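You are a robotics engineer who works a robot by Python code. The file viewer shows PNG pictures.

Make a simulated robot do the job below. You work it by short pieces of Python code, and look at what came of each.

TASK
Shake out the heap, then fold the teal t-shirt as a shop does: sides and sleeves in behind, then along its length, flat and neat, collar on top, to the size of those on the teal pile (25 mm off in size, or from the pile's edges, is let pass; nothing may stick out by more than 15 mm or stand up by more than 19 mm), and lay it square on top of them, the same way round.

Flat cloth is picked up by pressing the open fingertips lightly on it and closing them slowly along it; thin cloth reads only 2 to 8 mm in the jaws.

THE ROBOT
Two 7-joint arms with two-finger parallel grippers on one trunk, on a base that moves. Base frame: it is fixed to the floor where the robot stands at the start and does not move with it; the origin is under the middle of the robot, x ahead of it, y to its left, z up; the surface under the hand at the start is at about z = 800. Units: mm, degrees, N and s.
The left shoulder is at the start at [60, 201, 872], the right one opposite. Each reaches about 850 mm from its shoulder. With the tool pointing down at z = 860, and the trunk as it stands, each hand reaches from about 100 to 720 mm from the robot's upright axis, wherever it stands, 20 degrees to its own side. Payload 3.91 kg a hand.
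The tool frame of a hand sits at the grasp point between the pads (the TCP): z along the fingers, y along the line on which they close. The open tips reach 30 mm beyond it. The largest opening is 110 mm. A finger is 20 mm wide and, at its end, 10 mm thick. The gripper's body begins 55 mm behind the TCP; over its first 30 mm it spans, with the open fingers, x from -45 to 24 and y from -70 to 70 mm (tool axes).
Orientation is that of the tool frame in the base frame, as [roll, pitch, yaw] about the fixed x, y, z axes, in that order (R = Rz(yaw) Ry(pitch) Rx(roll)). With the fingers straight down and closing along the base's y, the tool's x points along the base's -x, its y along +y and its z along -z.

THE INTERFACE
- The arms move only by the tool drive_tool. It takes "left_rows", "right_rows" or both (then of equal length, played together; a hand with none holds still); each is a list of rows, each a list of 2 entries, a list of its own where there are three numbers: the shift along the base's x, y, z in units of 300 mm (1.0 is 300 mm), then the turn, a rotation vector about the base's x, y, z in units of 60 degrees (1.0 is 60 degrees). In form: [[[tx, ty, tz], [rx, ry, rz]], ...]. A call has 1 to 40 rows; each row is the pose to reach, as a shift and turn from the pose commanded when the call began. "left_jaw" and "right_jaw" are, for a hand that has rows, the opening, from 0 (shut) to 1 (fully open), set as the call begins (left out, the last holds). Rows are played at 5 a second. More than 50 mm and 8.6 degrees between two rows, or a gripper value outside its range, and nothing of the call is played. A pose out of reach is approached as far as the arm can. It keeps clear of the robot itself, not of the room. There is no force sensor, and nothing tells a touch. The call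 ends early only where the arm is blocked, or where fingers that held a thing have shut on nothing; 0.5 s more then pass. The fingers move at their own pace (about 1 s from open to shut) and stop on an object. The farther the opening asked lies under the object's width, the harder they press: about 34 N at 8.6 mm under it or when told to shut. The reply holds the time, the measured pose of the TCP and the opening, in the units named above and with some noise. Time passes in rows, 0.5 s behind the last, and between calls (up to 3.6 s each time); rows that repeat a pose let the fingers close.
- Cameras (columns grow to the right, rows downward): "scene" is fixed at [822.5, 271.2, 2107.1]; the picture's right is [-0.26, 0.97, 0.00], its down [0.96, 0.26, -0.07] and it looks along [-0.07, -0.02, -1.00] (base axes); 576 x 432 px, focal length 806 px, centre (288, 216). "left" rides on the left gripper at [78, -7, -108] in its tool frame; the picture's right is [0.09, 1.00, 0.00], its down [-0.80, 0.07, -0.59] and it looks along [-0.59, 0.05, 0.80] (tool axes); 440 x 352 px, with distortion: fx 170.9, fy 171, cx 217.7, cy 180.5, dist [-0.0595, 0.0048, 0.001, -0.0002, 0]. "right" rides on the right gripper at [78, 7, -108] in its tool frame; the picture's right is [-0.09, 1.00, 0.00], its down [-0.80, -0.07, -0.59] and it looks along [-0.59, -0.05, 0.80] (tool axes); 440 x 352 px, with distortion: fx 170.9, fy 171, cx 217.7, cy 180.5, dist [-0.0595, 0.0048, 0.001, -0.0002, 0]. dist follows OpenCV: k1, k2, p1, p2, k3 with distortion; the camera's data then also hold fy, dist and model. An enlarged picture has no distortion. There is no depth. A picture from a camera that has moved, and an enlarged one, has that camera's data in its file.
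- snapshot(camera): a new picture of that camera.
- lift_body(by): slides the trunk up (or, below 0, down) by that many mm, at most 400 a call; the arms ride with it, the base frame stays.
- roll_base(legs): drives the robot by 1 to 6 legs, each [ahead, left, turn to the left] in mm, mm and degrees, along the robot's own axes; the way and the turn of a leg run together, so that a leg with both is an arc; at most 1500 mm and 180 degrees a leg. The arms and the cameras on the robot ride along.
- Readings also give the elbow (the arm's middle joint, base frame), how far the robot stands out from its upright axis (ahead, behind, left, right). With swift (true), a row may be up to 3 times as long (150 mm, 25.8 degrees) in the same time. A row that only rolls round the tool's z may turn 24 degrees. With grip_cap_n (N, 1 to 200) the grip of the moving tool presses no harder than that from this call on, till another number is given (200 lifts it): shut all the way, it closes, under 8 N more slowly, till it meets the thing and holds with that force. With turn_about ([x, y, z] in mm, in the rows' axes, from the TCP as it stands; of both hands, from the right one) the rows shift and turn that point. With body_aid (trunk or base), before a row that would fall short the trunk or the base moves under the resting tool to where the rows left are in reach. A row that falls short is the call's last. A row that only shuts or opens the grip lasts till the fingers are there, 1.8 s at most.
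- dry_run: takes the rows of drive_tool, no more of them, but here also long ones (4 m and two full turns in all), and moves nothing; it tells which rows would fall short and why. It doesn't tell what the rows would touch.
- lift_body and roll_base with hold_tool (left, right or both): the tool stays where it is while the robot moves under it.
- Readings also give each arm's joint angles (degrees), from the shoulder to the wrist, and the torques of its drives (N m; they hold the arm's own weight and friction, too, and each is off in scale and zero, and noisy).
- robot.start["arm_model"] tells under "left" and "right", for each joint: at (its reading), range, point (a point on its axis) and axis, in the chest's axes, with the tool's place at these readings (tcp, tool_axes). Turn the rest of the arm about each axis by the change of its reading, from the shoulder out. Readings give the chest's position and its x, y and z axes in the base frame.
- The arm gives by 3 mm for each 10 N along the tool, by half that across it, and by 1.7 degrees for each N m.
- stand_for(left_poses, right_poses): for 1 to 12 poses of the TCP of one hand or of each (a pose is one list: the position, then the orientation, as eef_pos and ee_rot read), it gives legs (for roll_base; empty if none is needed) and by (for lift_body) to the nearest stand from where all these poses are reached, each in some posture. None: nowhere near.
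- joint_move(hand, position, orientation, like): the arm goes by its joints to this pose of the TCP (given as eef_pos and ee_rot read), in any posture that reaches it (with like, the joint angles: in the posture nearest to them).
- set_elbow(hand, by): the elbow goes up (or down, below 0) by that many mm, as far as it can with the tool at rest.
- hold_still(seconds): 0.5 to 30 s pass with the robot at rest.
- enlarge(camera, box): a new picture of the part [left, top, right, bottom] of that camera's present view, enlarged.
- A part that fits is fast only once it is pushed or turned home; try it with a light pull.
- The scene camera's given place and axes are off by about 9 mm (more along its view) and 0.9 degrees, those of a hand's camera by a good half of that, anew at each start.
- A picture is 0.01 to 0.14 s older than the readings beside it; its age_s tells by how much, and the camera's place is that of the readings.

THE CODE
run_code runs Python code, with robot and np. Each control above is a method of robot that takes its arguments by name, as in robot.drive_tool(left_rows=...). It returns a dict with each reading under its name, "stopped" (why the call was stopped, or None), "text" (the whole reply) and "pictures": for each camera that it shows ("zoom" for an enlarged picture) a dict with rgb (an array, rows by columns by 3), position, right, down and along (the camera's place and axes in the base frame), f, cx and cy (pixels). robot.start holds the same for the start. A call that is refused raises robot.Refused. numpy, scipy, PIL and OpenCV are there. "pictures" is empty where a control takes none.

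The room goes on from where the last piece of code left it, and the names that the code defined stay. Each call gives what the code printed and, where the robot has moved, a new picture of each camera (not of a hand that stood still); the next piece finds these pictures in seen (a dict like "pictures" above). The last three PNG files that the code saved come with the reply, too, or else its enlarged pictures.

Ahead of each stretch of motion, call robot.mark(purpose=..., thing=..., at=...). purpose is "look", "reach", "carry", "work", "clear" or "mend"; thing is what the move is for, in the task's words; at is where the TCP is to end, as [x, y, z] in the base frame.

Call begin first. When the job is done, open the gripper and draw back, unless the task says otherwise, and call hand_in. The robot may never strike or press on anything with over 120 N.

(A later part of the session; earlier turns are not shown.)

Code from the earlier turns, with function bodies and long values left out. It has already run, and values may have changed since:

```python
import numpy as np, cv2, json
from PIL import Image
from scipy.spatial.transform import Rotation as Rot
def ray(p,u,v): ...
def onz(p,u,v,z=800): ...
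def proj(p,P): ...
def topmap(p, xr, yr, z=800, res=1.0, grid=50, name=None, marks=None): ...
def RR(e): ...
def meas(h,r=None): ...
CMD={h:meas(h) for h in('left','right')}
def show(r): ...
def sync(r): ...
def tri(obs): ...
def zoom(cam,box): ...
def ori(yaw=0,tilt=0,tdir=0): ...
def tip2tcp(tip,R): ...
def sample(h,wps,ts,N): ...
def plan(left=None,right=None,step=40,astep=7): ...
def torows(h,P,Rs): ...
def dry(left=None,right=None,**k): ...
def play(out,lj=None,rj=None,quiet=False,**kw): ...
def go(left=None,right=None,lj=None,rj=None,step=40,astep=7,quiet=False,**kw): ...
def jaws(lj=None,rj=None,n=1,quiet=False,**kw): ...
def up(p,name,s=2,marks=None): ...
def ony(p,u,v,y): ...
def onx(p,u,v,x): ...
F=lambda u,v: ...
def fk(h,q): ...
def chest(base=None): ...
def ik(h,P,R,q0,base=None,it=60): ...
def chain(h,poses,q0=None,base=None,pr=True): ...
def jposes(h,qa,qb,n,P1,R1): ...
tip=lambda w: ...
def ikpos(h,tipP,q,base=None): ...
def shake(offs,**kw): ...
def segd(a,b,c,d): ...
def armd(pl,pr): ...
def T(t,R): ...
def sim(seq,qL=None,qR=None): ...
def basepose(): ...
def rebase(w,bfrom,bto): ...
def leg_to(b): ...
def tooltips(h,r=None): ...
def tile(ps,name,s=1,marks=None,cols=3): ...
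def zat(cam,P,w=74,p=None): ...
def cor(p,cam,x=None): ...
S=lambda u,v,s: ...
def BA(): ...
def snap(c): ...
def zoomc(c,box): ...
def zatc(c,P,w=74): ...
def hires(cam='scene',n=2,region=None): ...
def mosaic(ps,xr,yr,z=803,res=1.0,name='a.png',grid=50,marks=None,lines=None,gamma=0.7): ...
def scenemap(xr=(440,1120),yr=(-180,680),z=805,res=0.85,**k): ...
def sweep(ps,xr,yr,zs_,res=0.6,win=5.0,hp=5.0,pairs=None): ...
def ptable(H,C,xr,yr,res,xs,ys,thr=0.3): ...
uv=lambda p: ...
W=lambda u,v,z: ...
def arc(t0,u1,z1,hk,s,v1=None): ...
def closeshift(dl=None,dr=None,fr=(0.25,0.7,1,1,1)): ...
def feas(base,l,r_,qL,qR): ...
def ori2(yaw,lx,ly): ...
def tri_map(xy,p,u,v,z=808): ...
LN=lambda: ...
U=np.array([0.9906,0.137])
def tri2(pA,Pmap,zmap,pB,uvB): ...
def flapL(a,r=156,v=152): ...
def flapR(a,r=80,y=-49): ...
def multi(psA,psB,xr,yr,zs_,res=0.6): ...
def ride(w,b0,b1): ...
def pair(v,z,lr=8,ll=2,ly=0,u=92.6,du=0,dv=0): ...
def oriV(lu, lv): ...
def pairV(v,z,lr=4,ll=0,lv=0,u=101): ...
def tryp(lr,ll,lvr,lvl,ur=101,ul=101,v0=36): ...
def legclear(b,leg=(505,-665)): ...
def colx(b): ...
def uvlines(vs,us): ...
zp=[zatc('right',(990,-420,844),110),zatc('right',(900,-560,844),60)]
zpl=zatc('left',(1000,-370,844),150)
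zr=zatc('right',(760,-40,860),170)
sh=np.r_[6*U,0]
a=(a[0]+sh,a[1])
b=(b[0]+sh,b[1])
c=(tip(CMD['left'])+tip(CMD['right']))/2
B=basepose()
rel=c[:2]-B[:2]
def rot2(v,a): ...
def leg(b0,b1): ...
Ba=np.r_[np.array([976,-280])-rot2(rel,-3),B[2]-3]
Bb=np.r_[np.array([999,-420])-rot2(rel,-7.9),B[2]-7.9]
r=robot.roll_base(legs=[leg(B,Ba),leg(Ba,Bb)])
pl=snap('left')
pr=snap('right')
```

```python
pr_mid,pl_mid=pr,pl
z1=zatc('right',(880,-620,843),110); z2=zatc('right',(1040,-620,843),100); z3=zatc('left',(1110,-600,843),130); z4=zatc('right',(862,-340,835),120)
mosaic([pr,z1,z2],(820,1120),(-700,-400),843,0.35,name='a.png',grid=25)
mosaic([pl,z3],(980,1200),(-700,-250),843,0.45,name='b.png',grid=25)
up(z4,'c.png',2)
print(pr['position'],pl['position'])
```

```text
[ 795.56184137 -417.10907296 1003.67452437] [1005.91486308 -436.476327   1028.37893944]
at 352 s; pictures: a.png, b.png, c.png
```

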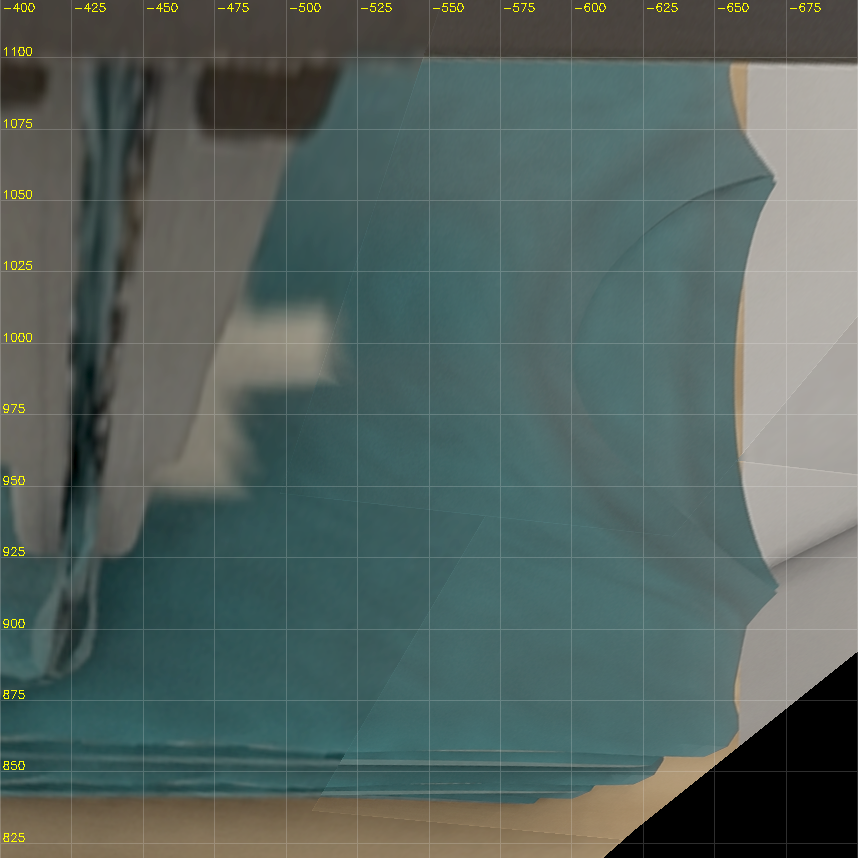

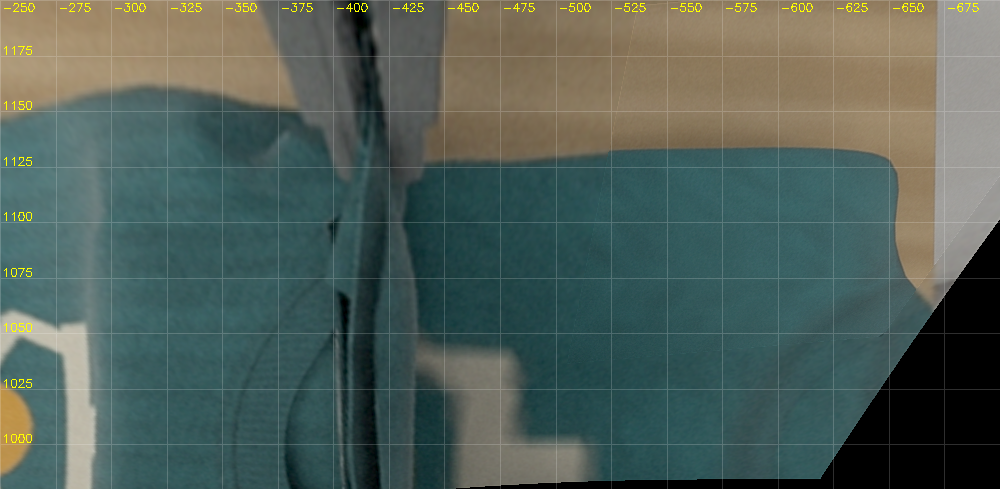

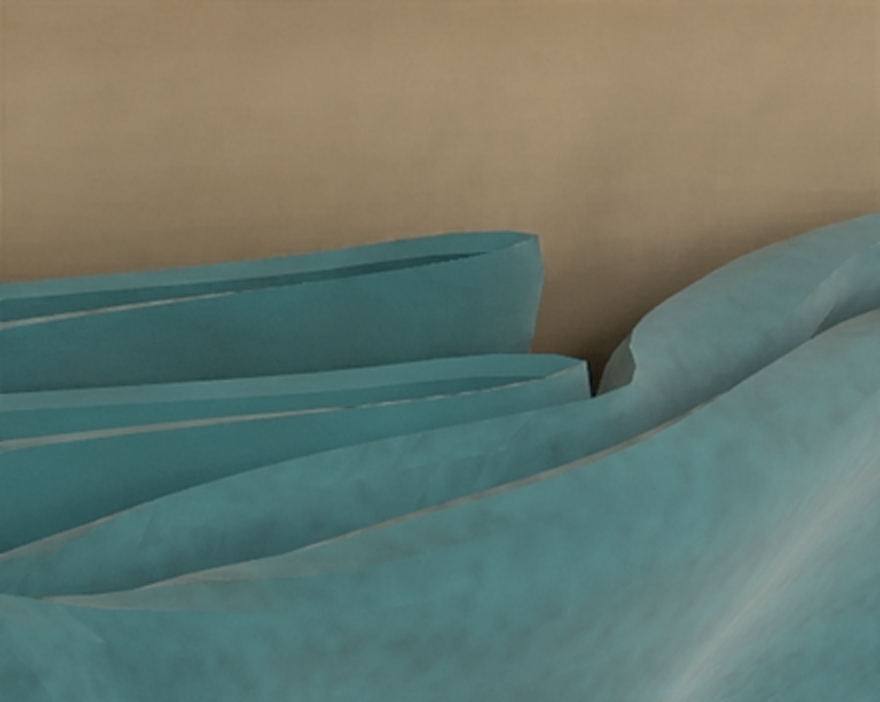

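```python
B=basepose(); tgt=np.array([B[0]-4,B[1]-138,-47.4]); print(legclear(tgt))
robot.mark(purpose='carry',thing='teal t-shirt: onto the pile',at=[1094,-562,922])
r=robot.roll_base(legs=[leg_to(tgt)]); sync(r); show(r)
pl=snap('left'); up(pl,'b.png',2); pr=snap('right'); up(pr,'c.png',2)
print(tip(CMD['left']),tip(CMD['right']))
z4=zatc('right',(865,-340,845),120); up(z4,'a.png',2)
```

```text
102.41387185032966
t 353.6 stopped None base [379.0, -348.7, -47.5] chest z 1134.5 out [700.0, 290.0, 430.0, 300.0]
  left [1092.4, -563.6, 920.9] [-180.0, 4.0, 179.9] w 6.5 q [5.0, 65.0, -28.4, 47.0, 4.8, 61.3, 29.4] tq [-6.7, -19.47, -0.74, -5.52, 0.0, -0.19, -0.08] elb [826.0, -427.0, 1260.0] err [0. 0. 0.]
  right [887.2, -563.1, 921.4] [179.9, 11.1, 179.7] w 6.4 q [-54.7, 82.0, -29.5, 54.5, 20.6, 50.7, -13.5] tq [-4.03, -18.64, -1.18, -6.16, -0.07, -0.15, 0.07] elb [576.1, -505.0, 1273.0] err [0. 0. 0.]
[1094.49269102 -563.60365244  890.97307849] [ 892.97584518 -563.07788196  891.96126492]
at 354 s; pictures: scene, right, left, b.png, c.png, a.png
```

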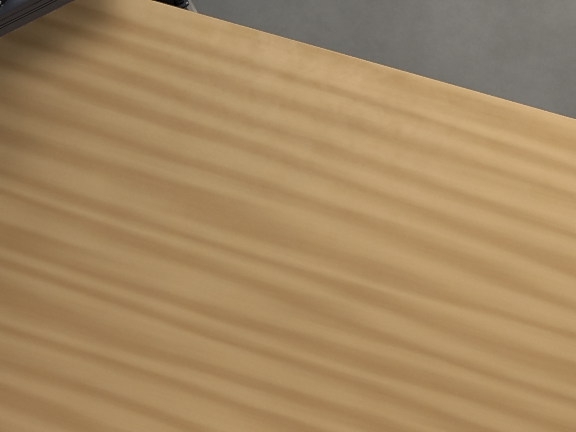

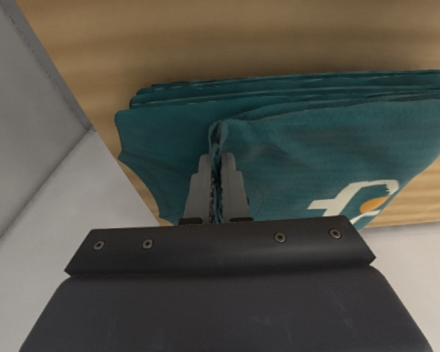

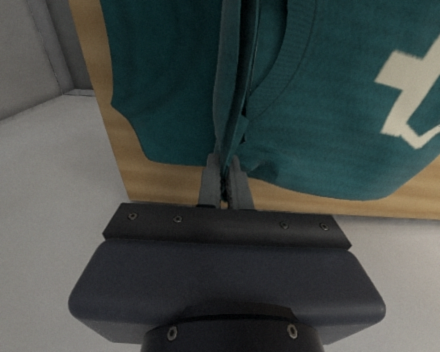

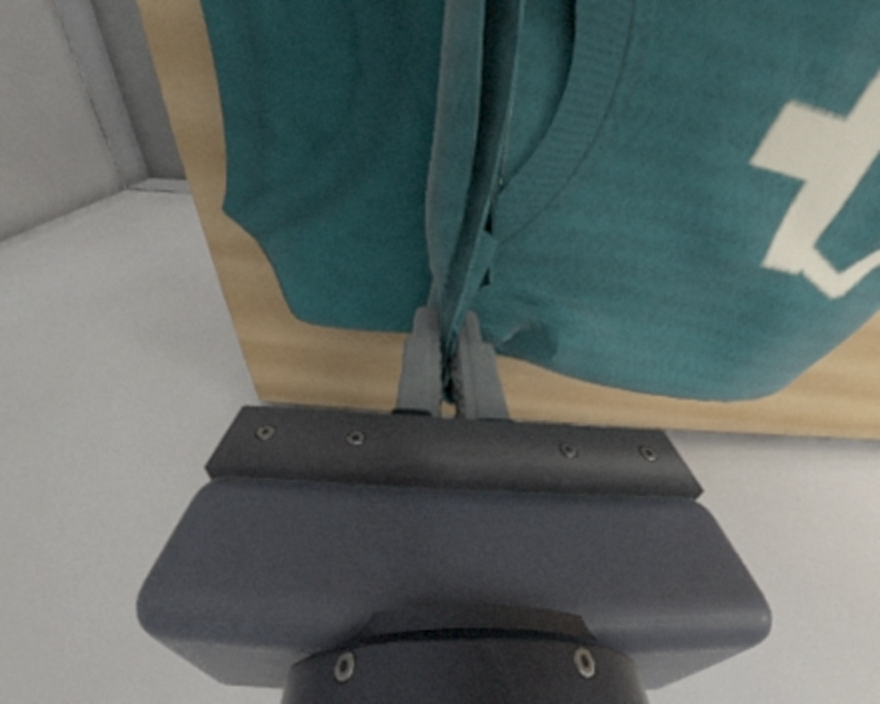

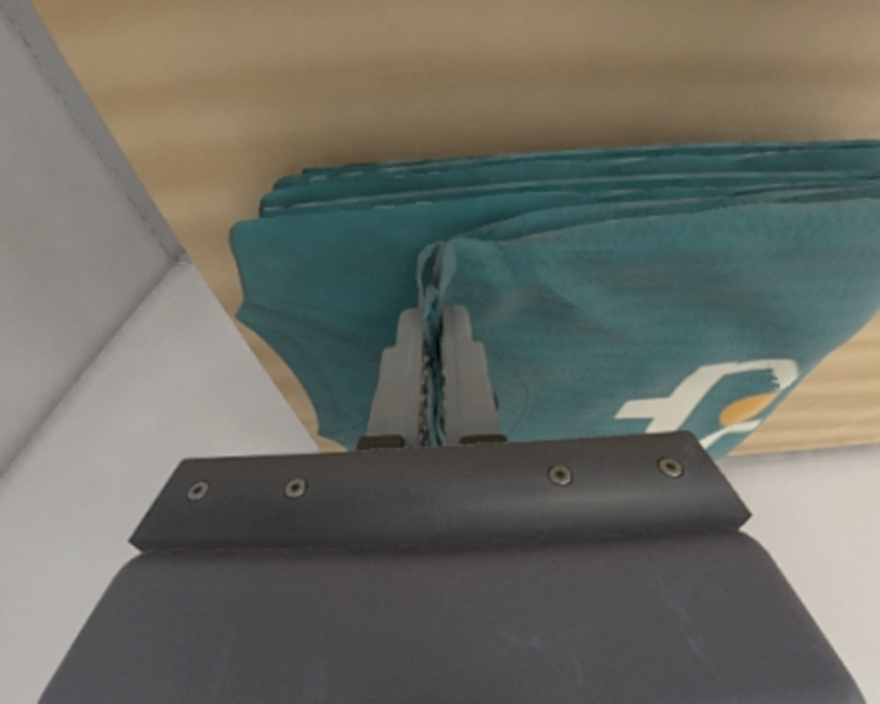

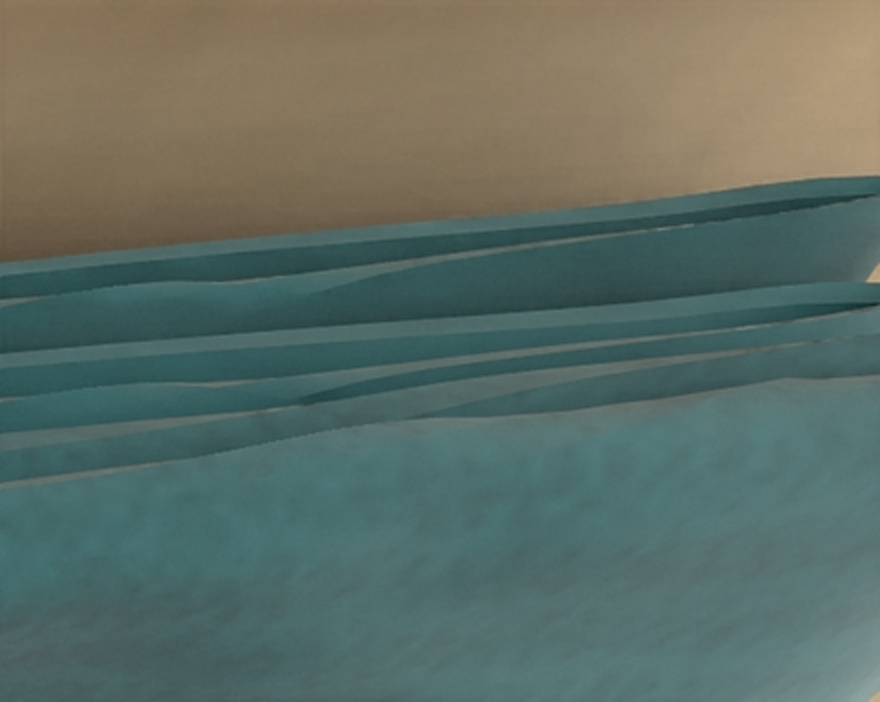

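```python
print(tri([(pl,*S(790,100,2)),(pr,*S(629,400,2))]), tri([(pl,*S(750,162,2)),(pr,*S(615,418,2))]))
mosaic([pr],(820,1120),(-700,-250),868,0.45,name='a.png',grid=25)
mosaic([pl],(940,1200),(-700,-250),868,0.45,name='b.png',grid=25)
```

```text
(array([ 988.2, -439.5,  873.6]), [1.4, 1.4]) (array([1011.1, -441.9,  873.3]), [1.5, 1.5])
at 354 s; pictures: a.png, b.png
```

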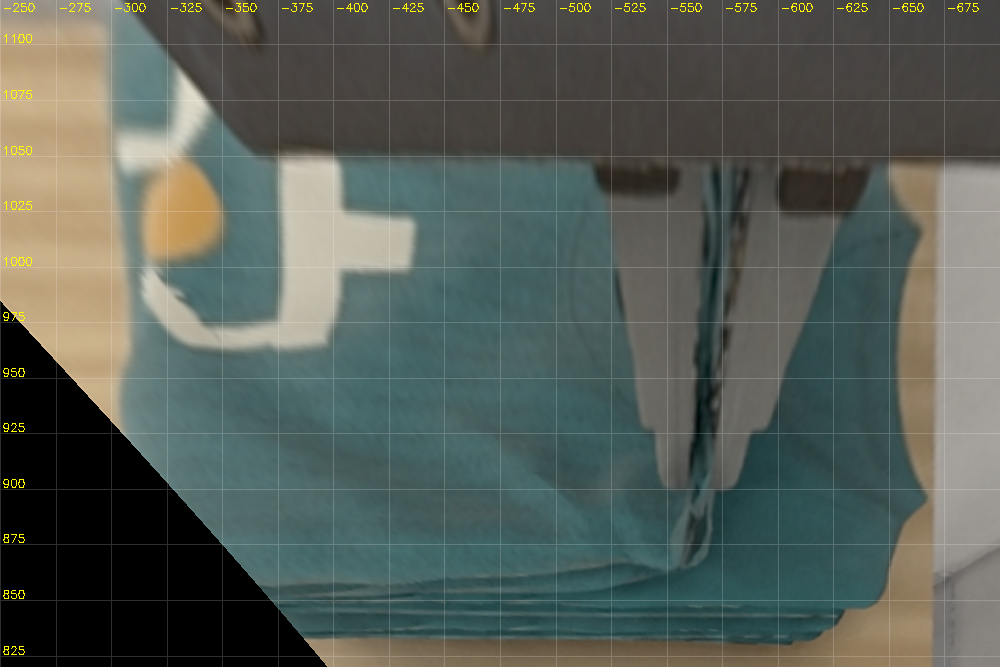

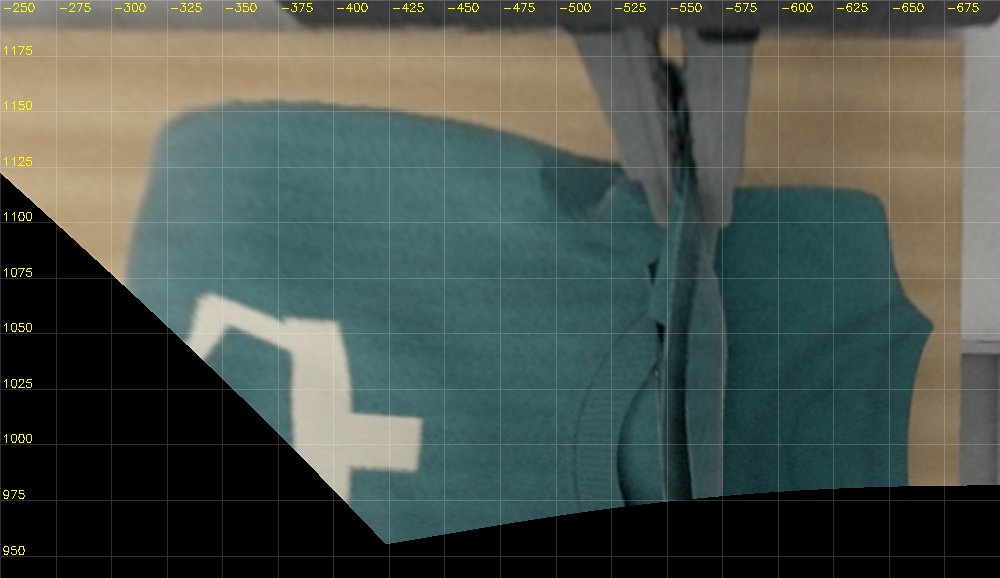

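```python
tgt=np.array([380,-382,-47.5]); print(legclear(tgt))
robot.mark(purpose='carry',thing='teal t-shirt: square on the pile',at=[1089,-598,902])
r=robot.roll_base(legs=[leg_to(tgt)],hold_tool='both'); sync(r); show(r)
print(tip(CMD['left']),tip(CMD['right']))
Lp=[T((1089,-580,887),ori2(1.5,4,0)),T((1089,-596,873),ori2(1.5,4,0))]
Rp=[T((888,-586,887),ori2(1.5,11,0)),T((888,-602,873),ori2(1.5,10,0))]
r=dry(Lp+[T((1090,-660,866),ori2(1.5,6,0))],Rp+[T((889,-665,866),ori2(1.5,10,0))],step=10)
assert 'every row' in r['text']
go(Lp,Rp,step=10)
pl=snap('left'); pr=snap('right'); up(pr,'c.png',2)
mosaic([pr],(820,1120),(-700,-250),868,0.45,name='a.png',grid=25)
mosaic([pl],(940,1200),(-700,-250),868,0.45,name='b.png',grid=25)
```

```text
71.09826226922263
t 355.4 stopped None base [375.5, -376.5, -47.7] chest z 1134.5 out [670.0, 290.0, 460.0, 300.0]
  left [1092.0, -562.9, 921.5] [-179.9, 4.1, 179.9] w 6.5 q [6.2, 60.9, -28.4, 54.2, 4.4, 57.4, 26.4] tq [-6.69, -17.77, -0.76, -5.89, 0.04, -0.02, 0.0] elb [827.0, -444.0, 1279.0] err [0. 0. 0.]
  right [886.8, -562.5, 921.9] [179.9, 11.1, 179.7] w 6.4 q [-58.1, 82.4, -29.1, 55.2, 20.6, 50.3, -10.3] tq [-3.29, -18.9, -1.76, -6.32, -0.13, -0.07, 0.08] elb [573.9, -518.0, 1274.0] err [0. 0. 0.]
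[1094.14482541 -562.95610336  891.57682209] [ 892.57584518 -562.47788196  892.46126492]
12 rows: every row is in reach
t 356.9 stopped None base [375.4, -376.4, -47.7] chest z 1134.7 out [700.0, 290.0, 430.0, 300.0]
  left [1086.7, -595.4, 904.3] [179.8, 3.9, -178.7] w 7.0 q [4.9, 66.0, -28.5, 48.6, 4.9, 59.1, 31.1] tq [-6.86, -16.9, 0.08, -5.49, 0.47, -0.19, 0.01] elb [826.0, -464.0, 1255.0] err [-0.2  0.6  1.4]
  right [883.1, -601.4, 903.8] [-179.9, 10.3, -178.6] w 7.0 q [-53.2, 83.3, -28.3, 54.5, 19.6, 49.6, -15.3] tq [-2.38, -16.96, -1.67, -4.87, -0.52, -0.25, -0.01] elb [580.0, -544.0, 1264.0] err [0.3 0.6 1.3]
at 357 s; pictures: scene, right, left, c.png, a.png, b.png
```

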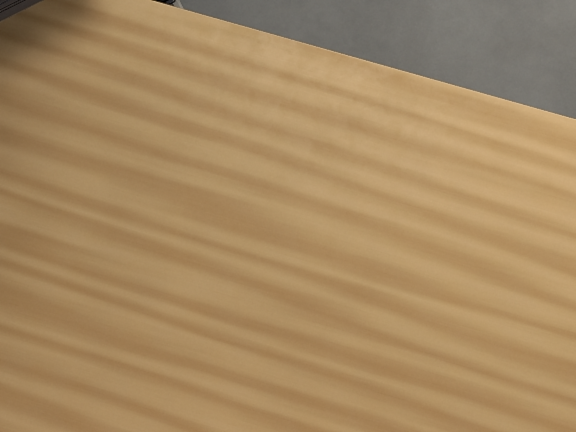

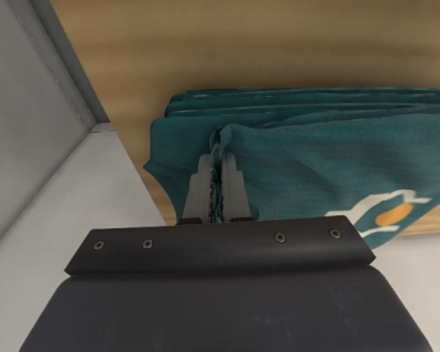

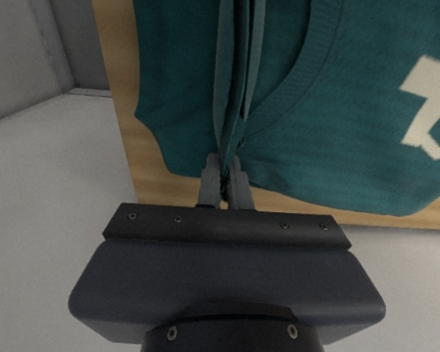

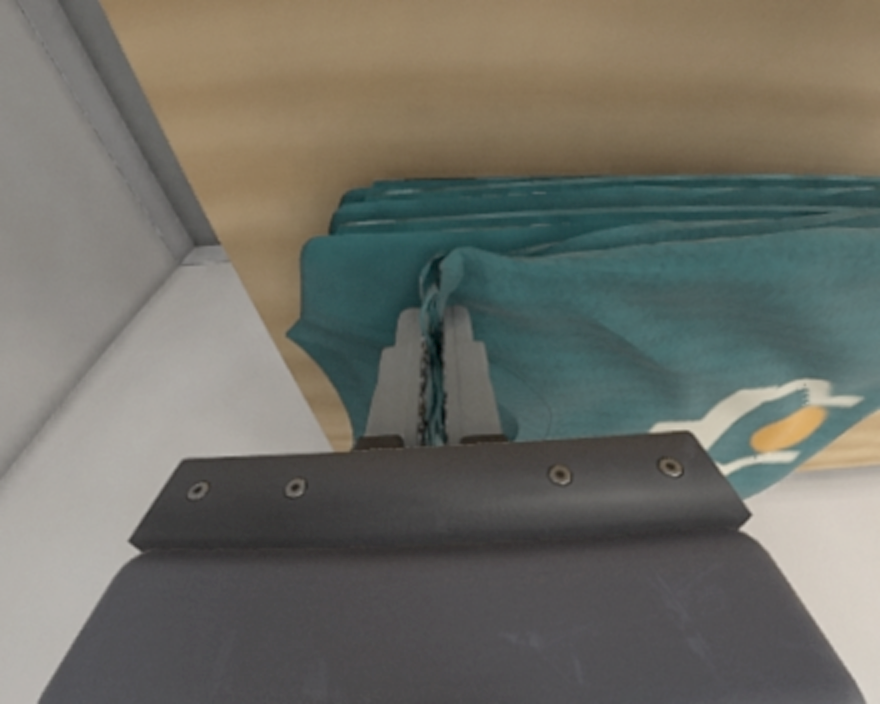

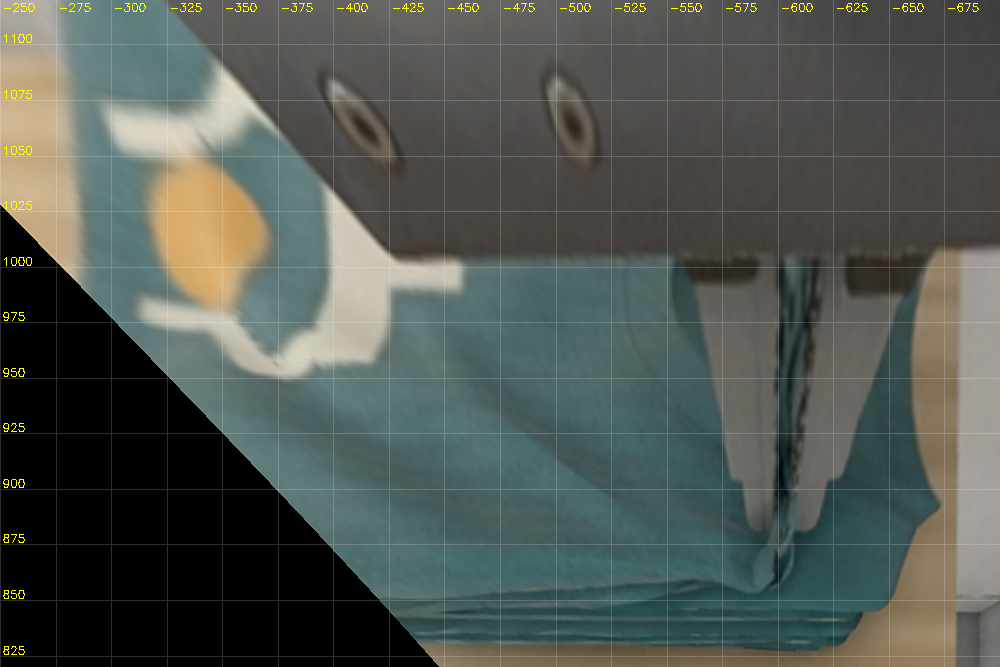

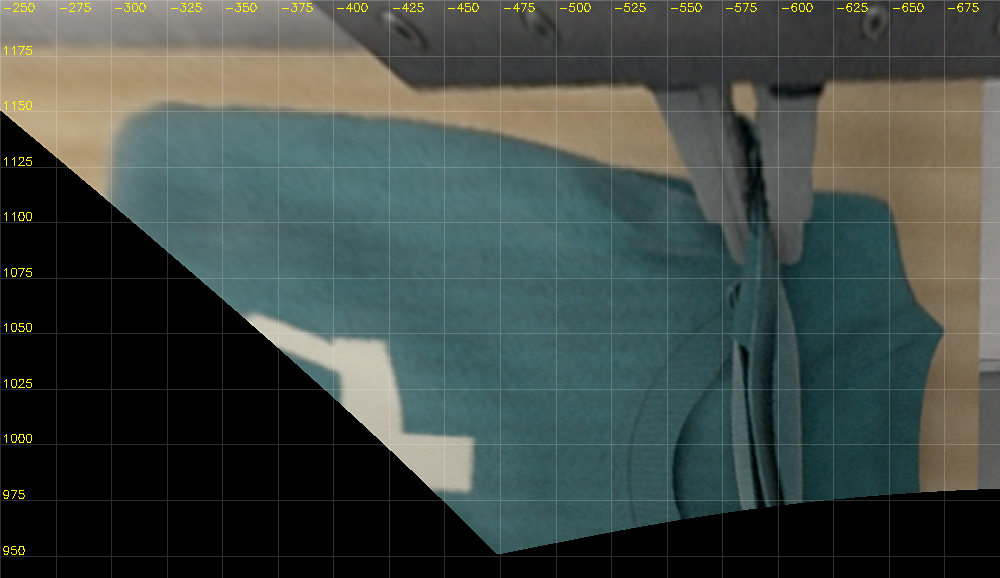

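```python
zA=zatc('right',(885,-640,848),130); up(zA,'a.png',2)
zB=zatc('left',(1085,-640,848),130); up(zB,'b.png',2)
up(z1,'c1.png',2); up(z3,'c2.png',2); up(z2,'c3.png',2)
im=np.hstack([np.array(Image.open(n).resize((440*3//2,352*3//2))) for n in('c1.png','c2.png')]); Image.fromarray(im).save('c.png')
Image.open('a.png').save('a.png'); Image.open('b.png').save('b.png'); Image.open('c.png').save('c.png')
```

```text
at 357 s; pictures: a.png, b.png, c.png
```

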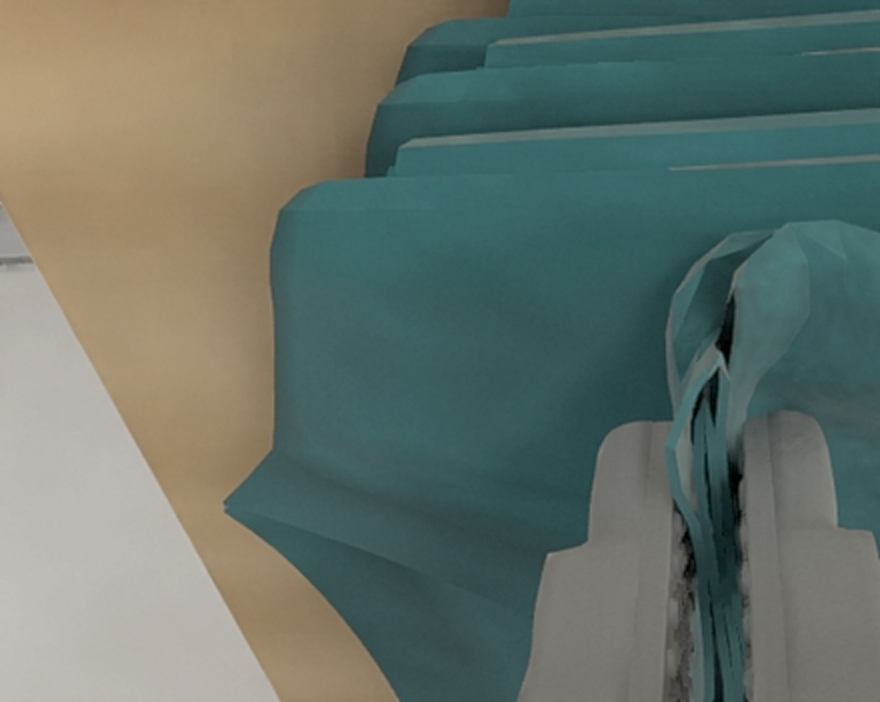

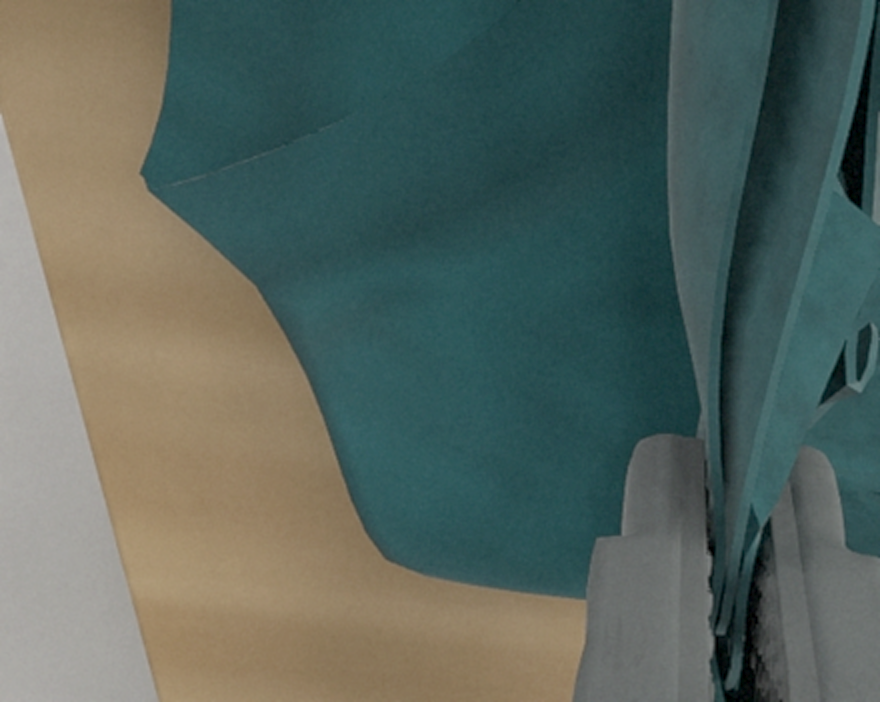

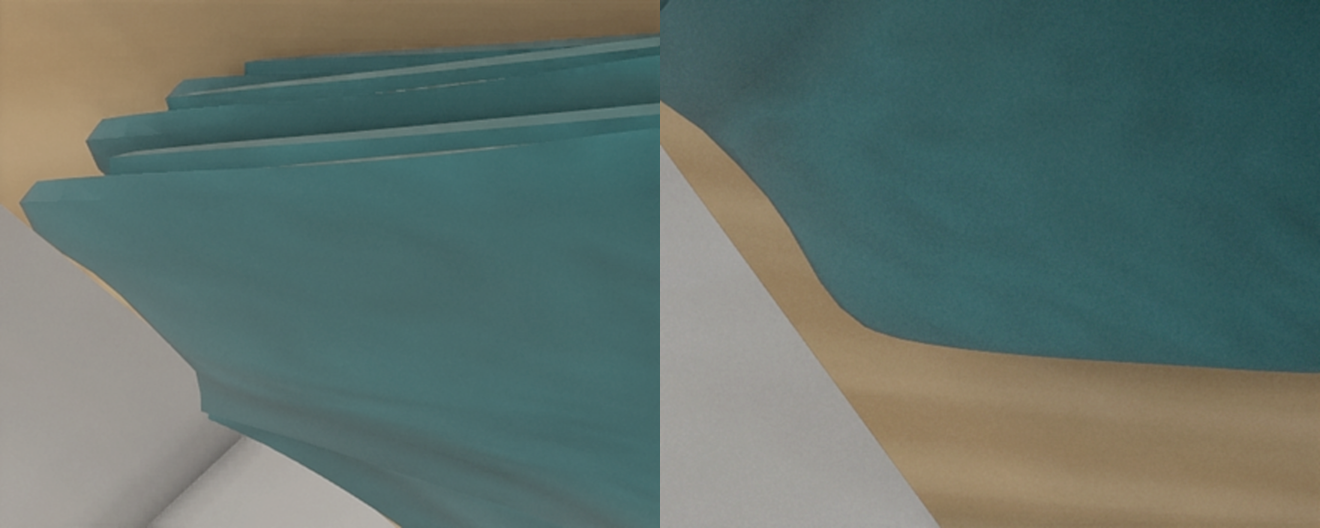

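```python
print('near tip',tri([(zA,*S(224,502,2)),(z1,*S(201,411,1.5))]))
print('near corner',tri([(zA,*S(279,211,2)),(z1,*S(19,204,1.5))]))
print('near corner2',tri([(zA,*S(322,181,2)),(z1,*S(37,182,1.5))]))
print('near rib root',tri([(zA,*S(273,450,2)),(z1,*S(197,371,1.5))]))
print('2nd corner',tri([(zA,*S(378,104,2)),(z1,*S(86,142,1.5))]))
print('3rd corner',tri([(zA,*S(408,46,2)),(z1,*S(166,99,1.5))]))
print('far rib root',tri([(zB,*S(257,285,2)),(z3,*S(700-660,126,1.5))]))
print('far corner',tri([(zB,*S(388,560,2)),(z3,*S(866-660,326,1.5))]))
a=proj(z2,np.array([1058,-671,843])); print('far tip',tri([(zB,*S(150,190,2)),(z2,a[0],a[1])]))
# packet surface by stereo, left against right
xr=(940,1070);yr=(-590,-380)
H,C=multi(hires('left',2,region=(230,0,440,168)),hires('right',2,region=(230,120,440,288)),xr,yr,np.arange(850,900,1.5),res=0.6)
ptable(H,C,xr,yr,0.6,range(1060,945,-10),range(-390,-585,-15),thr=0.3)
```

```text
near tip (array([ 925.2, -696.9,  828.4]), [1.2, 1.2])
near corner (array([ 861.9, -661.2,  839.4]), [1.1, 1.1])
near corner2 (array([ 858.5, -654.2,  838.2]), [1.1, 1.1])
near rib root (array([ 911.5, -682.1,  830.3]), [1.4, 1.4])
2nd corner (array([ 853.5, -646.3,  829.7]), [0.3, 0.3])
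3rd corner (array([ 853.2, -645.4,  810. ]), [0.1, 0.1])
far rib root (array([1082.6, -676.5,  827.8]), [1.6, 1.6])
far corner (array([1132. , -655.1,  839.4]), [1.2, 1.2])
far tip (array([1068.8, -686.2,  835.1]), [3.4, 3.4])
x\y   -390  -405  -420  -435  -450  -465  -480  -495  -510  -525  -540  -555  -570
1060     .     .     .   896   866   888   888   892   886   884     .   883     .
1050     .     .     .     .     .   888   888   892   896   890   889   883     .
1040     .     .   850   850   852   853     .     .   896   898   889     .     .
1030     .     .     .   877   894   850   850   850   853   853   894     .     .
1020   850     .     .   880   896   859   860     .   853     .   898   894   898
1010   850   856     .     .   886   850   850   850   860   860   859   896     .
1000     .     .   859   859   868   850   866   866   864     .     .     .     .
 990     .     .   850   862   882     .     .     .   850   852   850     .     .
 980     .     .   850   858   868     .     .     .   860   854   858     .   858
 970     .     .     .     .     .   870   871   870   858   858   862   862   859
 960     .     .     .     .   856   865   871   871   870   868   868     .     .
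 950     .     .     .     .   850   859   871   872   850   850     .     .     .
at 357 s; pictures: 909_zoom.png, 910_zoom.png, 911_zoom.png
```

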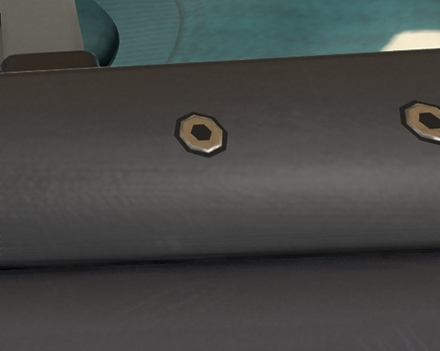

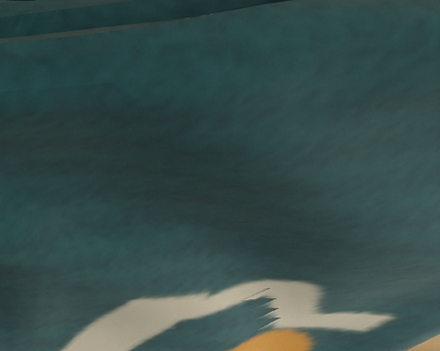

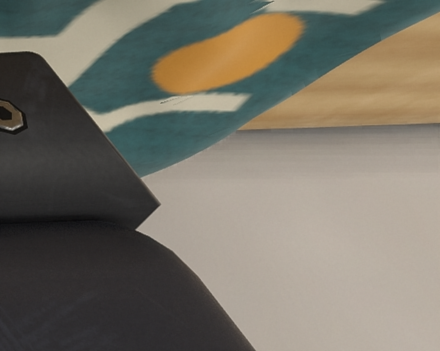

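```python
for nm,pa,pb in(('near corner',(zA,S(279,211,2)),(z1,S(19,204,1.5))),('near corner2',(zA,S(322,181,2)),(z1,S(37,182,1.5))),('near tip',(zA,S(224,502,2)),(z1,S(201,411,1.5))),('far corner',(zB,S(388,560,2)),(z3,S(206,326,1.5))),('far root',(zB,S(257,285,2)),(z3,S(40,126,1.5)))):
    for z in(846,850,854): print(nm,z,'now',onz(pa[0],*pa[1],z).round(1),'before',onz(pb[0],*pb[1],z).round(1))
zr=zoomc('right',[330,70,440,158]); up(zr,'a.png',2)
```

```text
near corner 846 now [ 859.7 -658.7  846. ] before [ 858.2 -650.6  846. ]
near corner 850 now [ 857.7 -656.9  850. ] before [ 856.6 -644.7  850. ]
near corner 854 now [ 855.6 -655.2  854. ] before [ 855.  -638.7  854. ]
near corner2 846 now [ 855.9 -651.5  846. ] before [ 854.4 -642.3  846. ]
near corner2 850 now [ 854. -650.  850.] before [ 852.9 -636.6  850. ]
near corner2 854 now [ 852.  -648.5  854. ] before [ 851.4 -630.8  854. ]
near tip 846 now [ 911.4 -686.5  846. ] before [ 910.9 -667.5  846. ]
near tip 850 now [ 907.8 -684.   850. ] before [ 907.9 -661.1  850. ]
near tip 854 now [ 904.3 -681.5  854. ] before [ 905.  -654.8  854. ]
far corner 846 now [1128.2 -653.7  846. ] before [1126.3 -646.5  846. ]
far corner 850 now [1124.9 -652.6  850. ] before [1123.7 -641.9  850. ]
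far corner 854 now [1121.7 -651.6  854. ] before [1121.  -637.2  854. ]
far root 846 now [1075.5 -670.3  846. ] before [1074.1 -653.7  846. ]
far root 850 now [1073.6 -668.8  850. ] before [1072.6 -648.9  850. ]
far root 854 now [1071.6 -667.4  854. ] before [1071.1 -644.2  854. ]
at 357 s; pictures: a.png
```

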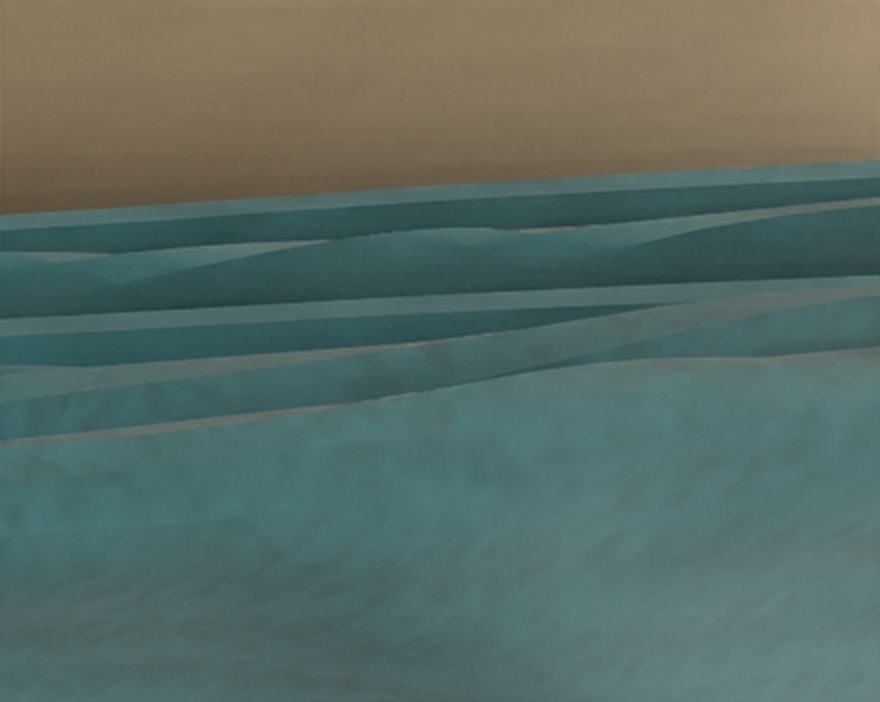

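```python
Lp=[T((1089,-596,881),ori2(1.5,4,0)),T((1088,-610,880),ori2(1.5,4,0))]
Rp=[T((888,-602,881),ori2(1.5,10,0)),T((887,-616,880),ori2(1.5,10,0))]
robot.mark(purpose='carry',thing='teal t-shirt: square on the pile',at=[1086,-610,910])
go(Lp,Rp,step=6)
pl=snap('left'); pr=snap('right')
zA2=zatc('right',(885,-640,848),130); up(zA2,'c.png',2,marks=[(857.7,-656.9,850),(853.5,-646.3,829.7),(853.2,-645.4,810)])
mosaic([pr],(820,1120),(-700,-250),875,0.45,name='a.png',grid=25)
mosaic([pl],(940,1200),(-700,-250),875,0.45,name='b.png',grid=25)
```

```text
t 358.4 stopped None base [375.5, -376.5, -47.7] chest z 1134.5 out [710.0, 290.0, 420.0, 300.0]
  left [1086.2, -610.5, 909.7] [179.8, 3.9, -178.7] w 6.6 q [4.3, 67.1, -28.4, 45.6, 4.9, 61.3, 32.3] tq [-6.31, -18.96, -0.4, -5.92, 0.22, -0.17, -0.02] elb [825.0, -470.0, 1250.0] err [ 0.3 -0.5 -0.2]
  right [881.9, -616.7, 909.4] [-179.8, 10.2, -178.7] w 6.5 q [-52.0, 82.3, -28.4, 54.7, 19.0, 50.2, -16.5] tq [-4.2, -19.33, -1.0, -5.63, -0.23, -0.22, 0.04] elb [579.0, -553.0, 1268.0] err [ 0.1 -0.7 -0.1]
at 359 s; pictures: scene, right, left, c.png, a.png, b.png
```

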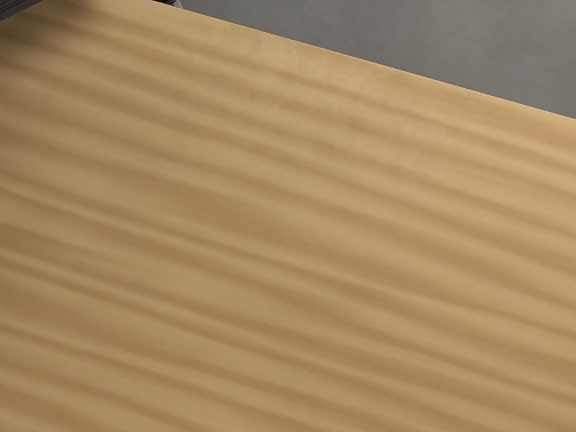

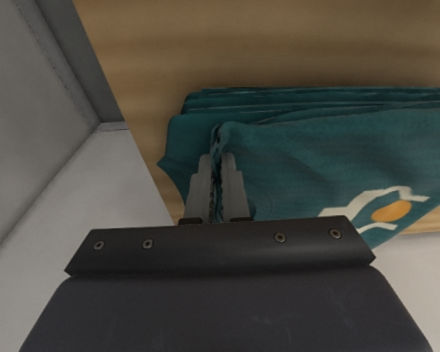

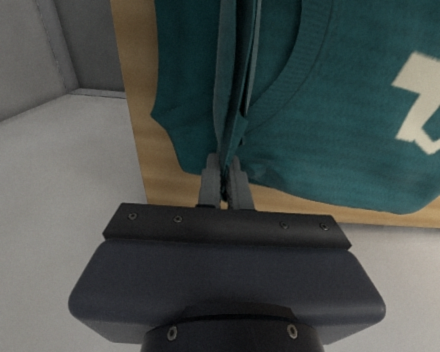

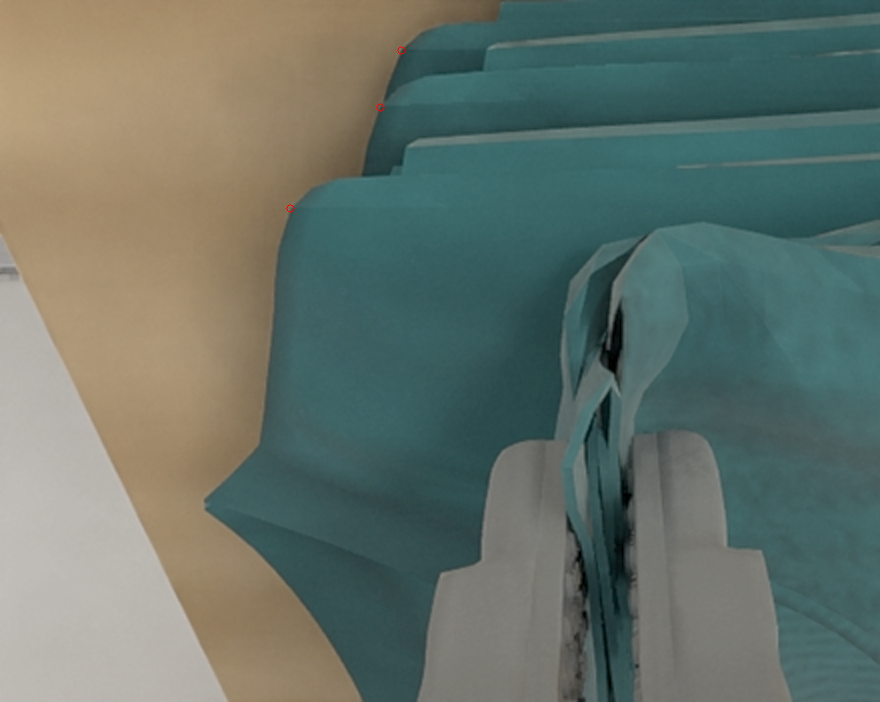

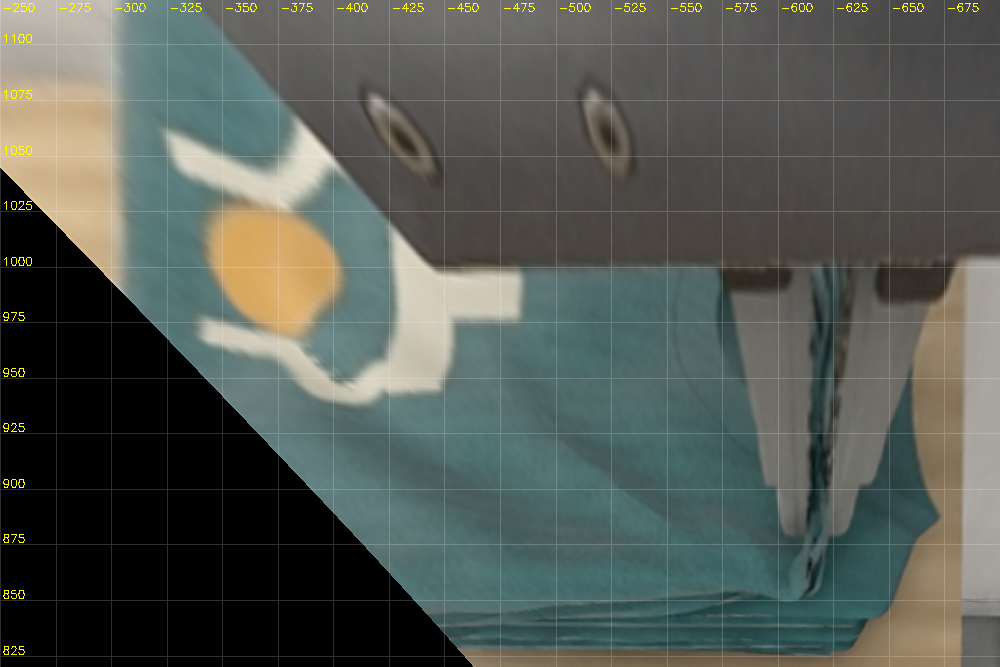

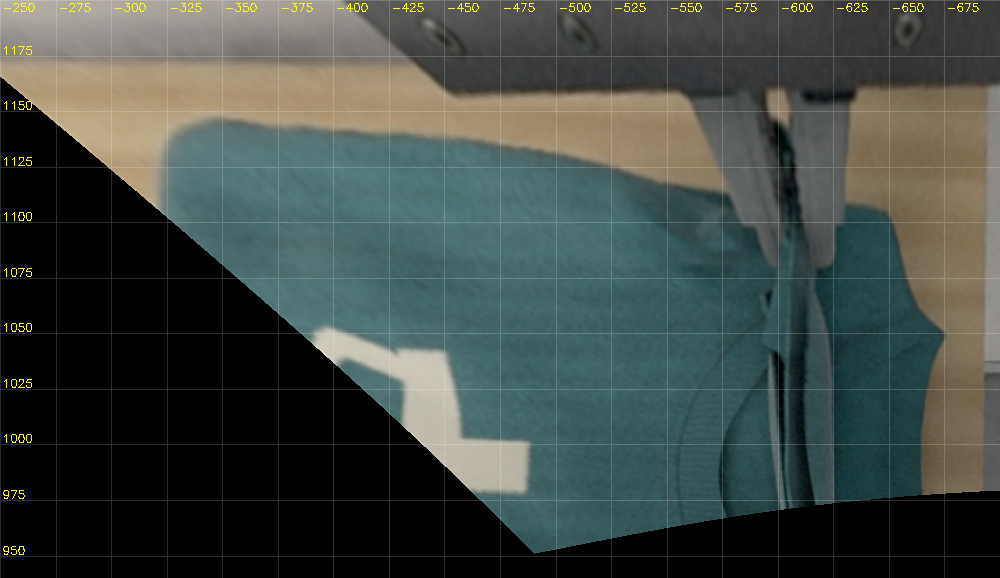

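```python
d=np.array([0.026,-1,0])
tl=tip(CMD['left']); tr=tip(CMD['right']); RL=ori2(1.5,7,0); RR_=CMD['right'][1]
Lp=[T(tl+d*58+[0,0,-3],RL),T(tl+d*63+[0,0,25],ori2(1.5,9,0))]; Rp=[T(tr+d*58+[0,0,-3],RR_),T(tr+d*63+[0,0,25],ori2(1.5,13,0))]
r=dry(Lp,Rp,step=10); assert 'every row' in r['text']
robot.mark(purpose='clear',thing='teal t-shirt: let go and smooth the collar end',at=[float(c) for c in Lp[-1][0]])
out={h:(np.array([CMD[h][0]+d*10*f for f in (0.2,0.6,1)]),Rot.concatenate([CMD[h][1]]*3)) for h in('left','right')}
play(out,0.24,0.24,quiet=True)
go(Lp,Rp,step=11)
pl=snap('left'); up(pl,'b.png',2); pr=snap('right'); up(pr,'c.png',2)
zA2=zatc('right',(885,-640,865),170); up(zA2,'a.png',2,marks=[(857.7,-656.9,850),(853.5,-646.3,829.7),(853.2,-645.4,810)])
```

```text
9 rows: every row is in reach
t 361.7 stopped None base [375.4, -376.4, -47.7] chest z 1134.5 out [750.0, 290.0, 370.0, 300.0]
  left [1084.6, -673.6, 934.7] [180.0, 9.1, -178.6] w 26.6 q [-0.2, 71.8, -30.2, 35.2, 3.1, 65.0, 39.4] tq [-6.62, -19.21, -0.84, -6.33, -0.02, -0.01, -0.03] elb [808.0, -499.0, 1234.0] err [-0.3 -0.6  0.1]
  right [881.3, -679.6, 934.1] [-179.6, 13.1, -178.5] w 26.4 q [-46.0, 78.0, -27.7, 55.1, 17.8, 49.4, -22.5] tq [-4.98, -19.16, -0.13, -6.37, 0.1, -0.28, 0.04] elb [570.0, -592.0, 1282.0] err [-0.6 -0.6 -0.1]
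at 362 s; pictures: scene, right, left, b.png, c.png, a.png
```

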